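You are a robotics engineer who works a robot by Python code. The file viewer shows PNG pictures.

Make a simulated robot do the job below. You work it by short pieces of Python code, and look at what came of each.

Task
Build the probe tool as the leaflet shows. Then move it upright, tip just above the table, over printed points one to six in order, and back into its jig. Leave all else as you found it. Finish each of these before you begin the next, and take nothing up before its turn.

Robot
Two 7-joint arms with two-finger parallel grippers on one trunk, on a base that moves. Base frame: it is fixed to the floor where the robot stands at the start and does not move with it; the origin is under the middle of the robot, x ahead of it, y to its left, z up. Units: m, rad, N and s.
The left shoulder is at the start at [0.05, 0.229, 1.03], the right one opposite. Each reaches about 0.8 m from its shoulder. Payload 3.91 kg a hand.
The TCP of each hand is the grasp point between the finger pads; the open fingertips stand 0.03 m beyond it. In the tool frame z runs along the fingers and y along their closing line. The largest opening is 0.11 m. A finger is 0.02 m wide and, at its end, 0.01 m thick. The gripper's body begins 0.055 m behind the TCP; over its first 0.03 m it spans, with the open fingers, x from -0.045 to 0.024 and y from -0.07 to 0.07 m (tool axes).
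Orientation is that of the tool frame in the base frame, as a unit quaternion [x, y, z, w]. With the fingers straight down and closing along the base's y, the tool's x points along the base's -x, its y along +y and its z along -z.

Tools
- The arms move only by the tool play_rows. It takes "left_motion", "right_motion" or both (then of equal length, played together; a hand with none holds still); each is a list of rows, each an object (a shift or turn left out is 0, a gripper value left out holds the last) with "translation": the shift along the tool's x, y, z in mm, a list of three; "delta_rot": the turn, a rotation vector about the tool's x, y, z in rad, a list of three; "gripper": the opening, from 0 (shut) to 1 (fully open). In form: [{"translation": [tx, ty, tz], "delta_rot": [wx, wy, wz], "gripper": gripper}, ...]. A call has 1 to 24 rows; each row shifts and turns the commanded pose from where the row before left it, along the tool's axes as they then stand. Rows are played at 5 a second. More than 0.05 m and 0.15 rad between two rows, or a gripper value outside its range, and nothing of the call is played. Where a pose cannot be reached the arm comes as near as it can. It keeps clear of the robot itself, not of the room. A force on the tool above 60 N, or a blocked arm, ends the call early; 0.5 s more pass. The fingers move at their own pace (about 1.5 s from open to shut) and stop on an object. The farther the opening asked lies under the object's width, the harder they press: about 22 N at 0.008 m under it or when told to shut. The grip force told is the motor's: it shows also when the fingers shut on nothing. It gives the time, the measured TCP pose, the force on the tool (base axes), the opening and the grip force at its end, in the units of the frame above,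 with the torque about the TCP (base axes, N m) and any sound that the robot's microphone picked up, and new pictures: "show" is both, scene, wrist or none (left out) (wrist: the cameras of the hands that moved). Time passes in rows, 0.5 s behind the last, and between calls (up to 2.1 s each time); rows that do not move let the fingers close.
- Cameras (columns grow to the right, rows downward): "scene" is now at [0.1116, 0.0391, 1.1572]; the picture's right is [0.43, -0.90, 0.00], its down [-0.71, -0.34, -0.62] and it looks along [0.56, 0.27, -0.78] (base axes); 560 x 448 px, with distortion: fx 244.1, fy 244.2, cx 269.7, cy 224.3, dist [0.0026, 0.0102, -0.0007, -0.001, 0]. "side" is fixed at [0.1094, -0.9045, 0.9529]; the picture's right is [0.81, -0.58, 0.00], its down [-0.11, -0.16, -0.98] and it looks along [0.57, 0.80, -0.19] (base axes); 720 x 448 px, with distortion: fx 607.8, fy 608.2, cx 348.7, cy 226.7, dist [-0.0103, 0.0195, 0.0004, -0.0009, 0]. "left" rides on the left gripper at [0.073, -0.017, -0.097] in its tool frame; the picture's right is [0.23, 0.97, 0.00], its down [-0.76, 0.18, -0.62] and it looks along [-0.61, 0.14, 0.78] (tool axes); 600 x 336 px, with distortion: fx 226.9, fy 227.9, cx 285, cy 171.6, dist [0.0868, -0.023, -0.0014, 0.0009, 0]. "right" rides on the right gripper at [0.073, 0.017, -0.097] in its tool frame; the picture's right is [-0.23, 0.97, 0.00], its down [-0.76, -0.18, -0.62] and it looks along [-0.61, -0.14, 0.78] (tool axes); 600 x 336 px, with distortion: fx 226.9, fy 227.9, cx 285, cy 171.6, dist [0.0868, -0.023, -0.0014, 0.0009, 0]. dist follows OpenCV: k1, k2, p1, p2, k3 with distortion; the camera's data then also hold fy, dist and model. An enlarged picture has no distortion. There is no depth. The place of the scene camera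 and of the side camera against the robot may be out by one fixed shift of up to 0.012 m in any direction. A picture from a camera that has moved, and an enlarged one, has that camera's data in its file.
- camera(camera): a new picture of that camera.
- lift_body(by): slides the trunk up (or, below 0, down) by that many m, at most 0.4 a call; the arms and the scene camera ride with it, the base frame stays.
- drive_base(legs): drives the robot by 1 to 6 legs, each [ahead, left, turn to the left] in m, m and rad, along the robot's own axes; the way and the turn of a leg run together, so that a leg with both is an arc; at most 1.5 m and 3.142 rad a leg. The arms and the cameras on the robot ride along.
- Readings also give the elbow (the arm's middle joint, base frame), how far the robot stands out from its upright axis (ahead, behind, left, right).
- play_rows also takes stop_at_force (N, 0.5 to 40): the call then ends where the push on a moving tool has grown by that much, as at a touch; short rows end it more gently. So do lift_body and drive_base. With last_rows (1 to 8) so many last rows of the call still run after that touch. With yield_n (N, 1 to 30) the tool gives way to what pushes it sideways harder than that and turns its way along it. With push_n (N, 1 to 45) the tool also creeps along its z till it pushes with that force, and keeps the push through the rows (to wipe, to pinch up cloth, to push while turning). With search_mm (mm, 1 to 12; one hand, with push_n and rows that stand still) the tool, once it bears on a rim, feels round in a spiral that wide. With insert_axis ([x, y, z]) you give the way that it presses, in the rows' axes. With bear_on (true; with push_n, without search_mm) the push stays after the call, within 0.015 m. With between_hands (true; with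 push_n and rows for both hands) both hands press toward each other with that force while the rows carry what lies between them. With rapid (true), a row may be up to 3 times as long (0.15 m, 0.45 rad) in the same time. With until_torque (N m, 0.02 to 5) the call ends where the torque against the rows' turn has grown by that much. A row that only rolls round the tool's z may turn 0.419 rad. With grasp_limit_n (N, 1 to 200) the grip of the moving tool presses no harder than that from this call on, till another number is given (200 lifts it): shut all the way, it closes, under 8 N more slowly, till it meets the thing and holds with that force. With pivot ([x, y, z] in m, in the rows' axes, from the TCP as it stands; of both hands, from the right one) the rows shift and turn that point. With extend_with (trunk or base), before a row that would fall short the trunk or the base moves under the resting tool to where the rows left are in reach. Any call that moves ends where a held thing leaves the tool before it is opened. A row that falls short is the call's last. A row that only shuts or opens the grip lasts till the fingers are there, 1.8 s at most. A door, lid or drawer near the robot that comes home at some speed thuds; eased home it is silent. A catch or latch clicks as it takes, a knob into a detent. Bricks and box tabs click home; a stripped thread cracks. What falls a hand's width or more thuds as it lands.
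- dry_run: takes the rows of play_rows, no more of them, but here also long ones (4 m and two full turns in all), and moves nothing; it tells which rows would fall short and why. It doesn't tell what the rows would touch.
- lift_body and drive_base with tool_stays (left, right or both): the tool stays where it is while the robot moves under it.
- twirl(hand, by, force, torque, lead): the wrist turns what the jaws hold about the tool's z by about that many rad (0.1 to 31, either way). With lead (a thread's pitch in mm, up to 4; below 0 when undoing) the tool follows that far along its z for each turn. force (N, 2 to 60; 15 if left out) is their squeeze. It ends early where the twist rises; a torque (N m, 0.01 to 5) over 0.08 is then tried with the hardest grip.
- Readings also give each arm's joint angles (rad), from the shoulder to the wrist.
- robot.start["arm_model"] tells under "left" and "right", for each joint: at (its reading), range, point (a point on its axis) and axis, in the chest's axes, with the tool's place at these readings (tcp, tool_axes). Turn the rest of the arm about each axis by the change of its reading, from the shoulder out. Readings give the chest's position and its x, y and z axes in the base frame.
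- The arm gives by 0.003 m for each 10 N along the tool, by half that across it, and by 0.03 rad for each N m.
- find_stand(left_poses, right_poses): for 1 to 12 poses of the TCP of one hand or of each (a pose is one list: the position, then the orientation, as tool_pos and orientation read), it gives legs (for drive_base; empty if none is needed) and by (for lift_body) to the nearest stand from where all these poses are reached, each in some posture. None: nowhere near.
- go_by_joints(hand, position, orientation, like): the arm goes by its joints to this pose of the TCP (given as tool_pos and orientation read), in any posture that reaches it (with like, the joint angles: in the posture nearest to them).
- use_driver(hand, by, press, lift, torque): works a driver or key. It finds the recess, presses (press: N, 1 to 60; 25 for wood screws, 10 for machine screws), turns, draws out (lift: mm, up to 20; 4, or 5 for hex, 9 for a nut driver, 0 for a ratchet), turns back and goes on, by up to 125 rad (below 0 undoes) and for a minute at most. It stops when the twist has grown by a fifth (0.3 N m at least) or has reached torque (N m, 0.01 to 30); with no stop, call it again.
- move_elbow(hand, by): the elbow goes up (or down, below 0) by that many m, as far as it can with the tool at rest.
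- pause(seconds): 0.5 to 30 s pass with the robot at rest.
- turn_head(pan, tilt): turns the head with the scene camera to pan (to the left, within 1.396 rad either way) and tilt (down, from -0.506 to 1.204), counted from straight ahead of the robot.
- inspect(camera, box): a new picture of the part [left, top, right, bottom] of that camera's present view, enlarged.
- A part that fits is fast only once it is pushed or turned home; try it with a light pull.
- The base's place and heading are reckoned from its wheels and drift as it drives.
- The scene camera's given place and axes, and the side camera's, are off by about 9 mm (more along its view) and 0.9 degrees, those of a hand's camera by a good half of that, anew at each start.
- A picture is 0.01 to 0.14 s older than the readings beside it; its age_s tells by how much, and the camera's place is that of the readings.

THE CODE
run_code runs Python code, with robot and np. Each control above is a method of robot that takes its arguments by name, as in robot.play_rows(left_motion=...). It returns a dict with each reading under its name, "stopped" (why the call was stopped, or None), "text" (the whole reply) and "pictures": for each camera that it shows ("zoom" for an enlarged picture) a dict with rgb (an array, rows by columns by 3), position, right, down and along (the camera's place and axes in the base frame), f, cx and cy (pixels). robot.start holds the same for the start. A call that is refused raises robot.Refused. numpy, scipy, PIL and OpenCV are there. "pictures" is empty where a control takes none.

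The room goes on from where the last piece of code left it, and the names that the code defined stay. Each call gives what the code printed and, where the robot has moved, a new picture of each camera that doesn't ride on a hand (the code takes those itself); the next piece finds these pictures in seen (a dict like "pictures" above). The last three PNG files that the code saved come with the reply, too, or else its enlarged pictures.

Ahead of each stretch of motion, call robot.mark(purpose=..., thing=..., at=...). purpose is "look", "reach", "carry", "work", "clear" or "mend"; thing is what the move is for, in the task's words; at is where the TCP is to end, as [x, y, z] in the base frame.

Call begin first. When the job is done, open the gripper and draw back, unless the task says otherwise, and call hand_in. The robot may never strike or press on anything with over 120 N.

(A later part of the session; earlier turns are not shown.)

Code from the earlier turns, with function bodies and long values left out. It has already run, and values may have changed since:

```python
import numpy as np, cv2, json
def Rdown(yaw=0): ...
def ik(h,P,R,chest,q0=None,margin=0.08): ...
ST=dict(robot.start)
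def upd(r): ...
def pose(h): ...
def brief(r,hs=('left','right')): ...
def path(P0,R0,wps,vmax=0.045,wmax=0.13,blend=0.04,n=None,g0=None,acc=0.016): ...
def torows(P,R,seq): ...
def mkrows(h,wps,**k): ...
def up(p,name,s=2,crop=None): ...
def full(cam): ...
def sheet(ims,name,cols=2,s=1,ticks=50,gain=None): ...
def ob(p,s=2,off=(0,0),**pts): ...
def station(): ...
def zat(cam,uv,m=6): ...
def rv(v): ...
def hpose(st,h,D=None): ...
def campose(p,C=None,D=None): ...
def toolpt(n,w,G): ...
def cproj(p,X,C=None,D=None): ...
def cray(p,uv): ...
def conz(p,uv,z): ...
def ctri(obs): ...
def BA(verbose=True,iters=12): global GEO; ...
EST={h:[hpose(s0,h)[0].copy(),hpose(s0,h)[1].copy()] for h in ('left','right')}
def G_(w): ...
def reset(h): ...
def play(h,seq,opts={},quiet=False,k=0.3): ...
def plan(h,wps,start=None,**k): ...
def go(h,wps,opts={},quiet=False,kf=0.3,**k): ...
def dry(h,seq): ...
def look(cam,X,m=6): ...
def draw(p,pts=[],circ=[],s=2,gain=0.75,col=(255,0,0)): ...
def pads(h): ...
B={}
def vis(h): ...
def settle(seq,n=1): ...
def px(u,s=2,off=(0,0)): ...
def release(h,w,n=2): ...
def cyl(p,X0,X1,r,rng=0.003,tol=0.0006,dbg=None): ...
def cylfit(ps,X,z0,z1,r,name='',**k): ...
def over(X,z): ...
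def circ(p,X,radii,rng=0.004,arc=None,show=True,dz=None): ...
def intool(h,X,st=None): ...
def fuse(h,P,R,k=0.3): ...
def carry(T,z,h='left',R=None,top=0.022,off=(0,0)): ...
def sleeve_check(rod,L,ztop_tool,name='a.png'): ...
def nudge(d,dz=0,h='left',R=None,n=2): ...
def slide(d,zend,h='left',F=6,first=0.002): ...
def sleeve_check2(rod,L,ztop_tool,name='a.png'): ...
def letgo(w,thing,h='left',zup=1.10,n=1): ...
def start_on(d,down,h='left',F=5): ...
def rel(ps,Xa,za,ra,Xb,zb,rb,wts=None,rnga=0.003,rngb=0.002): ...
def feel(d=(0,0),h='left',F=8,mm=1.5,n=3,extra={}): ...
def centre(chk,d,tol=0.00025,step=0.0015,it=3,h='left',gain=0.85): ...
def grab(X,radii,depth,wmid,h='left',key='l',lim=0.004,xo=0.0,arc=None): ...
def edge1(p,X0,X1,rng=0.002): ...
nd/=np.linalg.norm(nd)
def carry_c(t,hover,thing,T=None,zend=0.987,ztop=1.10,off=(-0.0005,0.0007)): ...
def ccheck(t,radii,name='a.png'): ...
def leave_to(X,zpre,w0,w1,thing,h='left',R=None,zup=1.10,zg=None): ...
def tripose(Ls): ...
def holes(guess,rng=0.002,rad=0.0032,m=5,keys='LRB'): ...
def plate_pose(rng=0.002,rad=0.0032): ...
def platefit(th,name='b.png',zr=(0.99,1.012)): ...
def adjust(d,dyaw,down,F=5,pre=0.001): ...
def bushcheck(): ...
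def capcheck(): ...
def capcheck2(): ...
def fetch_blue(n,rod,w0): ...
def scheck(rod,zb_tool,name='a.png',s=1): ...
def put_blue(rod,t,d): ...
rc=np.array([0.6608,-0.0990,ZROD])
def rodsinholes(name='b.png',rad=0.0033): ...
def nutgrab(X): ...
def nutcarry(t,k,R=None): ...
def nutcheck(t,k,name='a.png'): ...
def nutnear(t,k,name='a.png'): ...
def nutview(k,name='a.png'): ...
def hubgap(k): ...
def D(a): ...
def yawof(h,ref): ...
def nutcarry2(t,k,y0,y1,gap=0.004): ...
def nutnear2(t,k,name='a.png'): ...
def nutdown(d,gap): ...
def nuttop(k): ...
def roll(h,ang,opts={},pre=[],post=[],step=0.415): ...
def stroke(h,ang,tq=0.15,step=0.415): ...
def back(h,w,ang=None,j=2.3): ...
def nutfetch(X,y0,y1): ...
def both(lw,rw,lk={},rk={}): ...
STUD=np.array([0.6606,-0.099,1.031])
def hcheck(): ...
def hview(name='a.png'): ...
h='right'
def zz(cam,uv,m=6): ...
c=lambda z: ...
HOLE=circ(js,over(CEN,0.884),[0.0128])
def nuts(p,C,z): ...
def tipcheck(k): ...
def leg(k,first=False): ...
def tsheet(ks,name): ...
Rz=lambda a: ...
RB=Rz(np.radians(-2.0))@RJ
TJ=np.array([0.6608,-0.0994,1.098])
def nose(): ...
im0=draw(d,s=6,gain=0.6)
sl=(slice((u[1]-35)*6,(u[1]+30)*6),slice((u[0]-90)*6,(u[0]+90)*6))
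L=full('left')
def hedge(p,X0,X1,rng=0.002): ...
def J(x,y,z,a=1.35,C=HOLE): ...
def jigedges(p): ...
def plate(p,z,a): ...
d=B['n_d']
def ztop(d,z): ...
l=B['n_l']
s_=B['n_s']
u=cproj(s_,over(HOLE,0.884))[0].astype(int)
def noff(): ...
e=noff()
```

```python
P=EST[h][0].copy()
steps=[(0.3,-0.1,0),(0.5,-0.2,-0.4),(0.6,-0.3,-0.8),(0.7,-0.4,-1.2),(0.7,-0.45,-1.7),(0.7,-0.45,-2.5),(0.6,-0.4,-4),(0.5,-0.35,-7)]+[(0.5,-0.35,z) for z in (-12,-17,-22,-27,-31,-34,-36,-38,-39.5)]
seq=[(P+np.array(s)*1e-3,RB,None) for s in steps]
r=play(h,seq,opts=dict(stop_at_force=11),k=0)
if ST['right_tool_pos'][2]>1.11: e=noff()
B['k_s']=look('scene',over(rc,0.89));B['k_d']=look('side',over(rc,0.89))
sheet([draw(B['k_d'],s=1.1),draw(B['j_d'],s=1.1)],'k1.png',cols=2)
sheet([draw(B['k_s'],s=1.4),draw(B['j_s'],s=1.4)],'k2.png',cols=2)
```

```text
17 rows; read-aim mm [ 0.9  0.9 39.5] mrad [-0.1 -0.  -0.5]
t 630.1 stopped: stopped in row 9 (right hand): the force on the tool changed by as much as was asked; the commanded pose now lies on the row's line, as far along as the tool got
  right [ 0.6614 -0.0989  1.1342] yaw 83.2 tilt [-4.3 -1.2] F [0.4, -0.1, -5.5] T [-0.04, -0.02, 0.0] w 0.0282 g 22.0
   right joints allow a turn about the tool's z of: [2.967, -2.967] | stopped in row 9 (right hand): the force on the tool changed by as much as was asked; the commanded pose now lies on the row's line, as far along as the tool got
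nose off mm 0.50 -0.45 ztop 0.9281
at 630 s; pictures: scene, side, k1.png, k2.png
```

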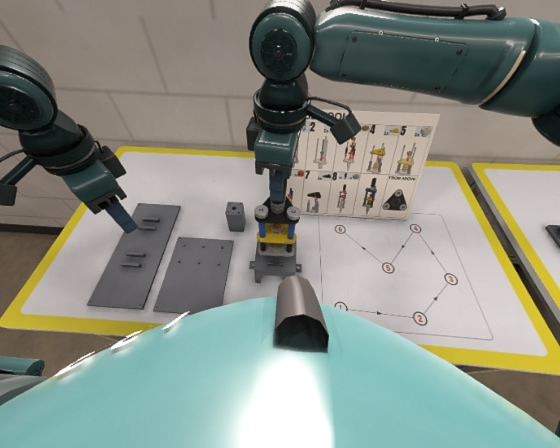

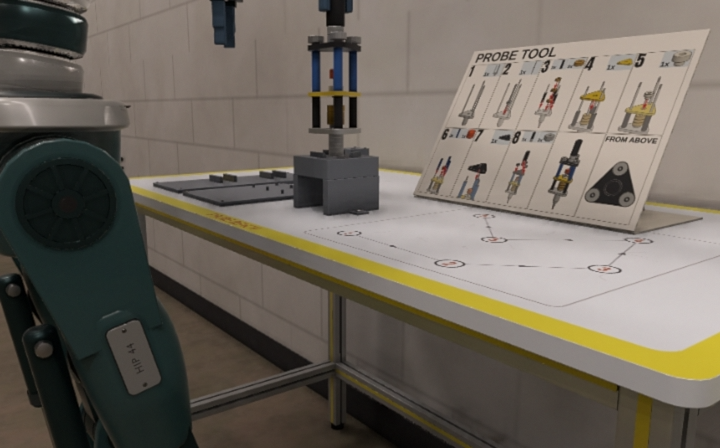

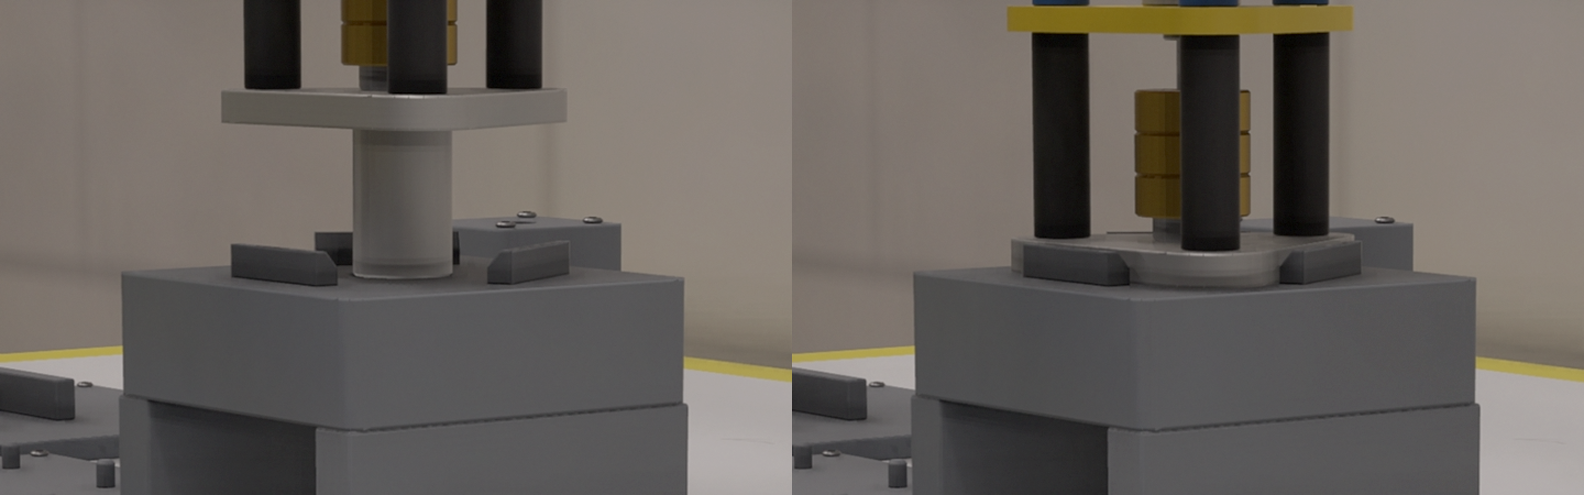

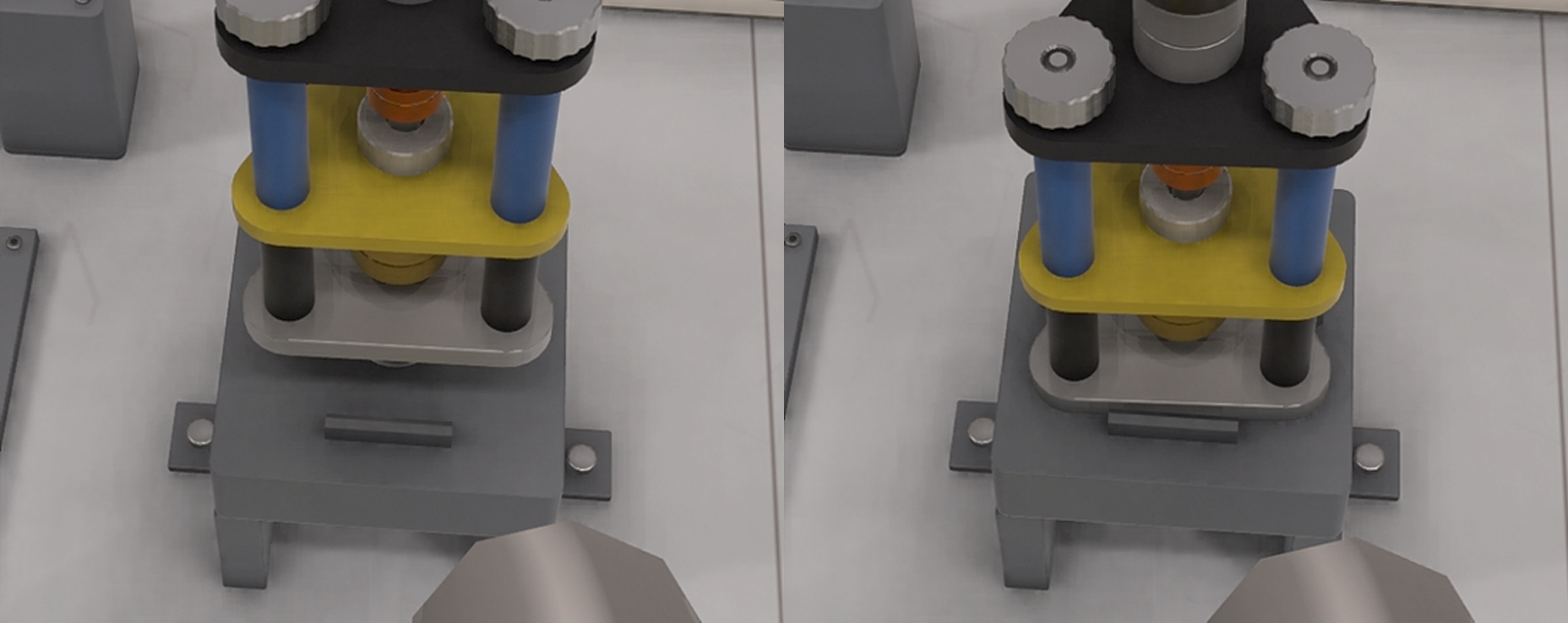

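```python
EST[h][1]=RB.copy();P=EST[h][0].copy();Pc=P.copy()
u=-e/np.linalg.norm(e)
seq=[(P+np.r_[u*s,-z]*1e-3,RB,None) for s,z in ((0.4,0.1),(0.8,0.2),(1.2,0.3),(1.6,0.4))]
r=play(h,seq,k=0);e2=noff()
```

```text
4 rows; read-aim mm [-0.5 -0.7  0.1] mrad [-0.2 -2.8 -0.5]
t 631.2 stopped: None
  right [ 0.6597 -0.0985  1.1339] yaw 83.2 tilt [-1.5 -1.3] F [0.8, 0.2, -7.6] T [-0.02, -0.01, 0.0] w 0.0282 g 22.4
   right joints allow a turn about the tool's z of: [2.967, -2.967]
nose off mm -0.24 0.78 ztop 0.9273
at 631 s; pictures: scene, side, 938_zoom.png, 940_zoom.png
```

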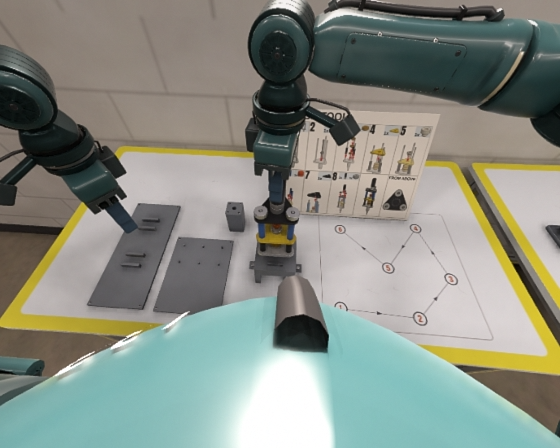

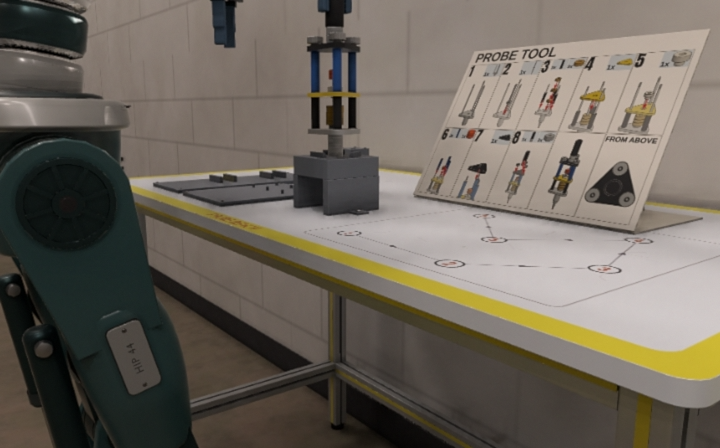

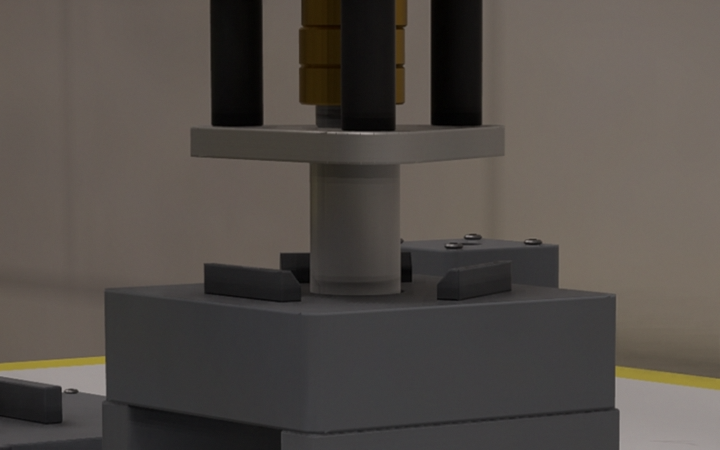

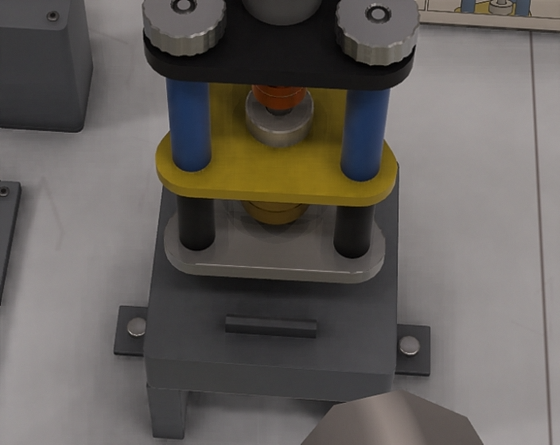

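```python
P=EST[h][0].copy()
robot.mark(purpose='carry',thing='probe tool',at=[float(v) for v in TJ])
steps=[(0,0,-1),(0.1,-0.2,-3),(0.2,-0.4,-7)]+[(0.3,-0.6,z) for z in (-12,-17,-22,-27,-31,-34,-36,-38,-39.5)]
seq=[(P+np.array(s)*1e-3,RB,None) for s in steps]
r=play(h,seq,opts=dict(stop_at_force=11),k=0)
e=noff()
B['k_s']=look('scene',over(rc,0.89));B['k_d']=look('side',over(rc,0.89))
sheet([draw(B['k_d'],s=1.1),draw(B['j_d'],s=1.1)],'k1.png',cols=2)
sheet([draw(B['k_s'],s=1.4),draw(B['j_s'],s=1.4)],'k2.png',cols=2)
```

```text
12 rows; read-aim mm [-0.5 -1.2  4.1] mrad [-0.2 -2.8  0.8]
t 633.8 stopped: None
  right [ 0.66   -0.0996  1.0984] yaw 83.3 tilt [-1.5 -1.3] F [-1.5, -1.6, 1.2] T [-0.01, -0.05, 0.0] w 0.0282 g 21.6
   right joints allow a turn about the tool's z of: [2.967, -2.967]
nose off mm -0.58 0.01 ztop 0.8914
at 634 s; pictures: scene, side, k1.png, k2.png
```

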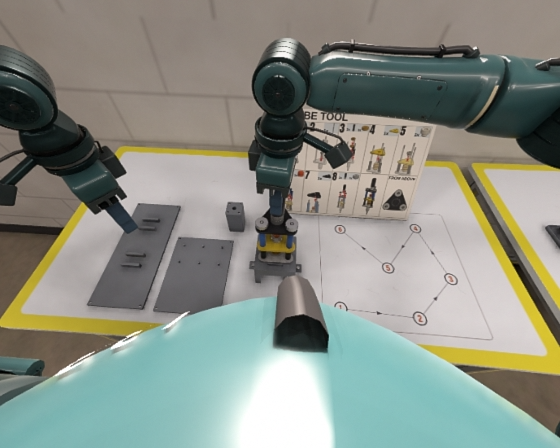

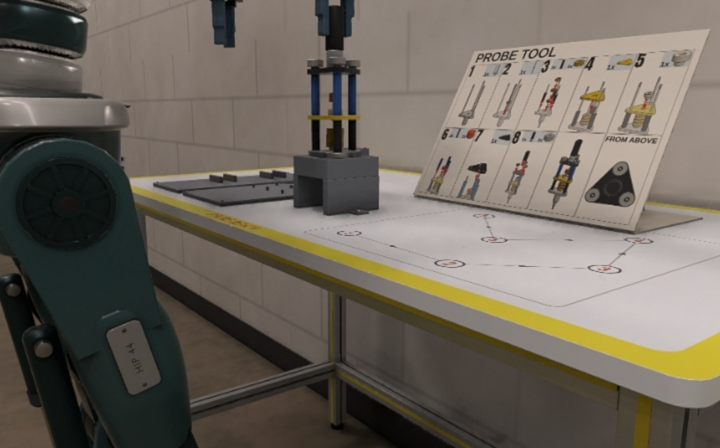

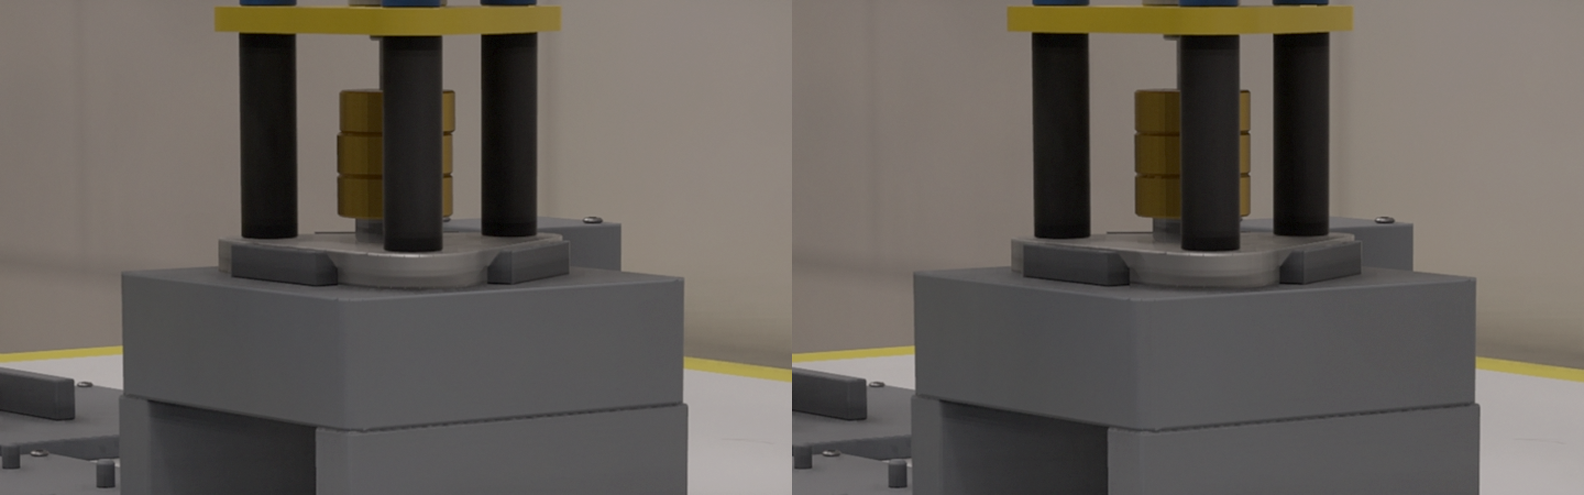

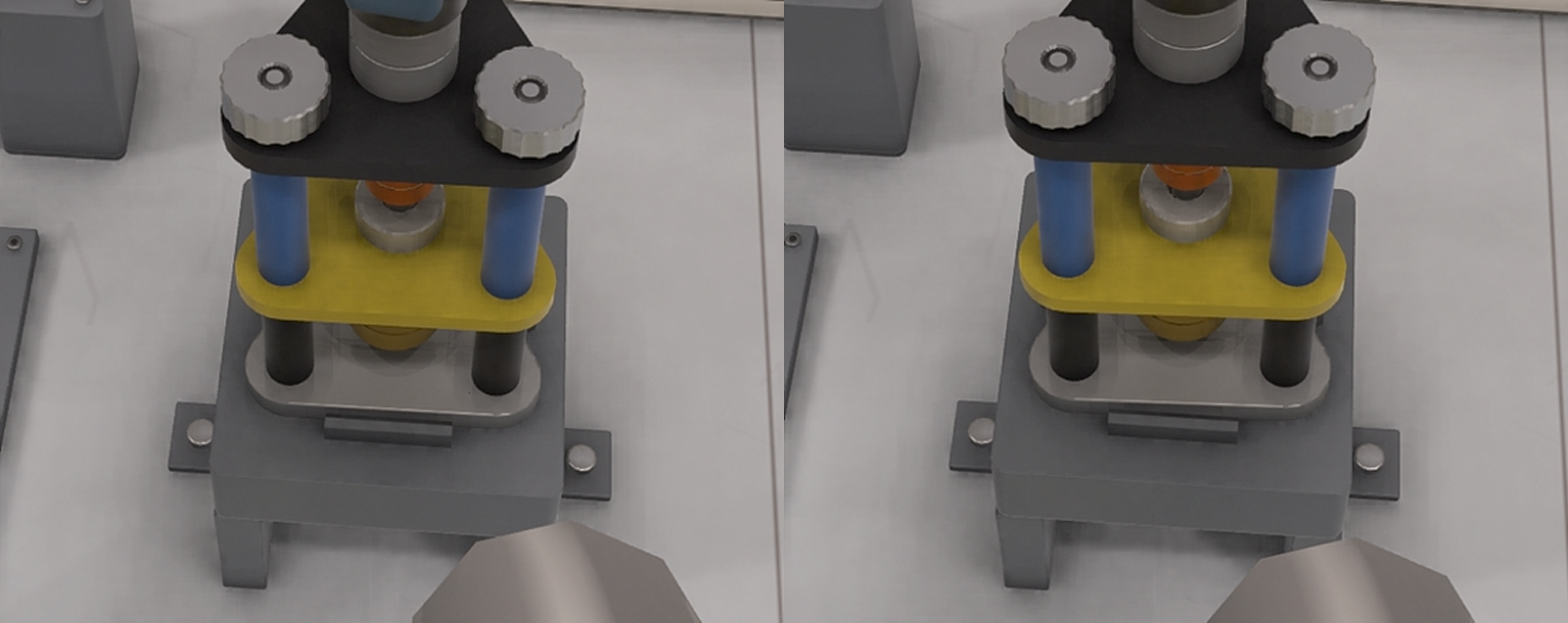

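```python
P=EST[h][0].copy()
endp=np.array([0.60,-0.27,1.20])
robot.mark(purpose='clear',thing='probe tool',at=[float(v) for v in endp])
g=G_(0.058)
seq=[(P,RB,g)]+[(a,b,None) for a,b,_ in plan(h,[(over(P,1.195),RB),(endp,RB)],vmax=0.035,acc=0.009,blend=0.03)]
r=play(h,seq,k=0)
B['f_d']=look('side',over(rc,0.99),2.2);B['f_s']=look('scene',over(rc,0.98),3.5)
sheet([draw(B['f_d'],s=1.9)],'f1.png',cols=1);sheet([draw(B['f_s'],s=1.9)],'f2.png',cols=1)
print('plate top',ztop(look('side',over(TJ,0.90)),0.8917))
print('ferrule top z',1.0495+(lambda e:e[1]*e[0][2])(edge1(look('side',over(rc,1.035)),over(STUD,1.0495)+0.011*nd,over(STUD,1.0495)+0.0125*nd,0.0075)))
```

```text
13 rows; read-aim mm [ 0.  -0.1 -0.9] mrad [4.3 1.1 2.3]
t 638.5 stopped: None
  right [ 0.6    -0.2701  1.1991] yaw 83.4 tilt [-5.5  3.2] F [-1.8, -0.6, -0.3] T [0.0, -0.01, 0.04] w 0.0583 g 0.0
   right joints allow a turn about the tool's z of: [3.142, -2.967]
plate top 0.8912037955131207
ferrule top z 1.0456171520333362
at 639 s; pictures: scene, side, f1.png, f2.png
```

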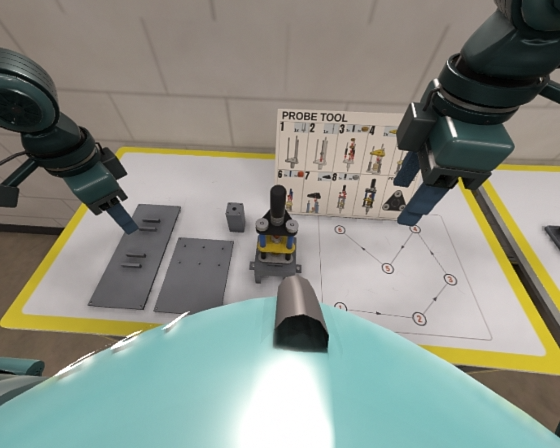

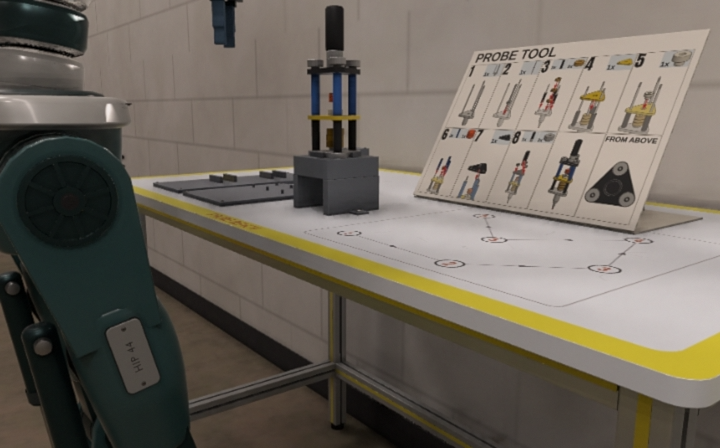

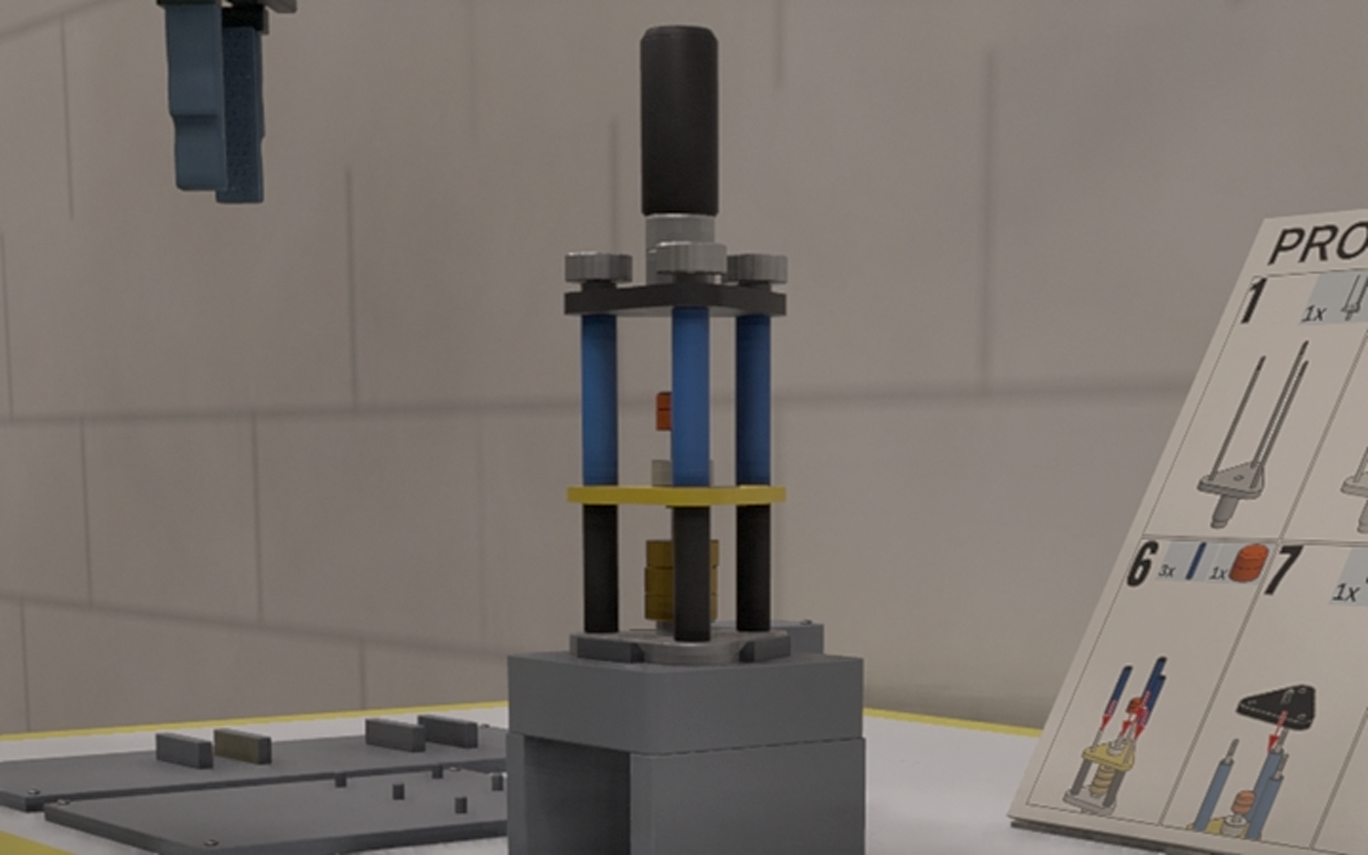

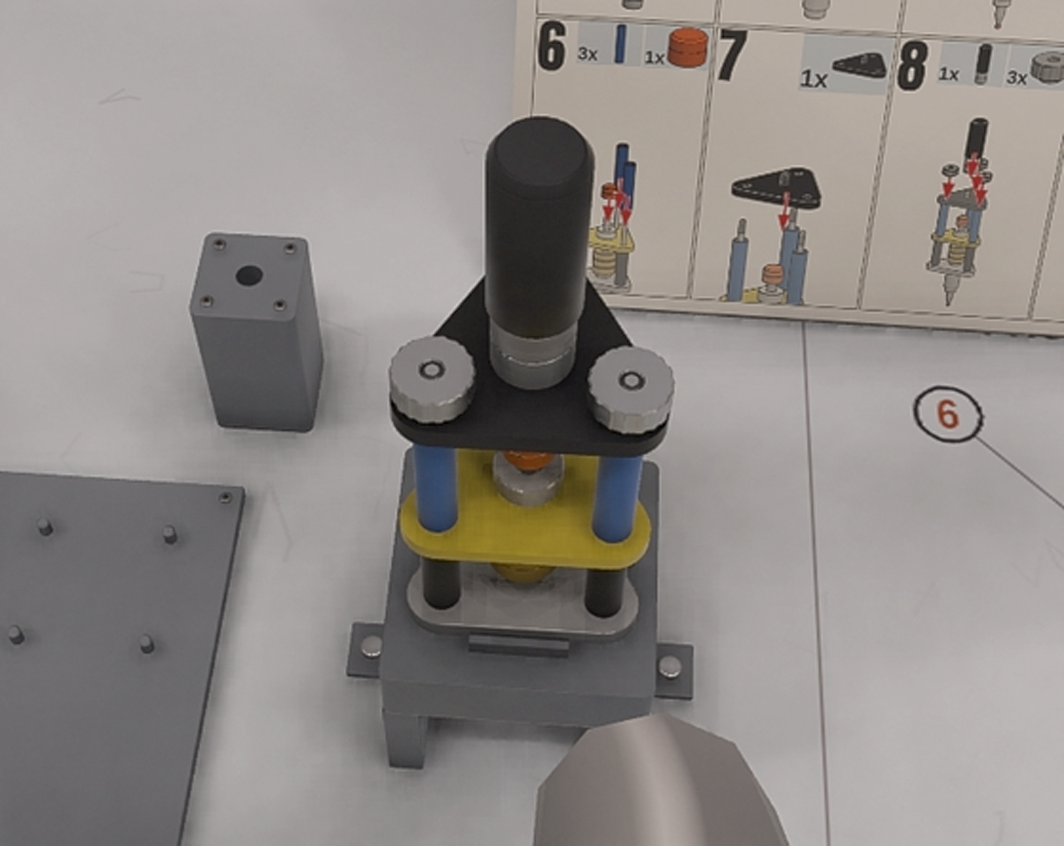

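Request:
hand_in()

```text
Handed in.
```

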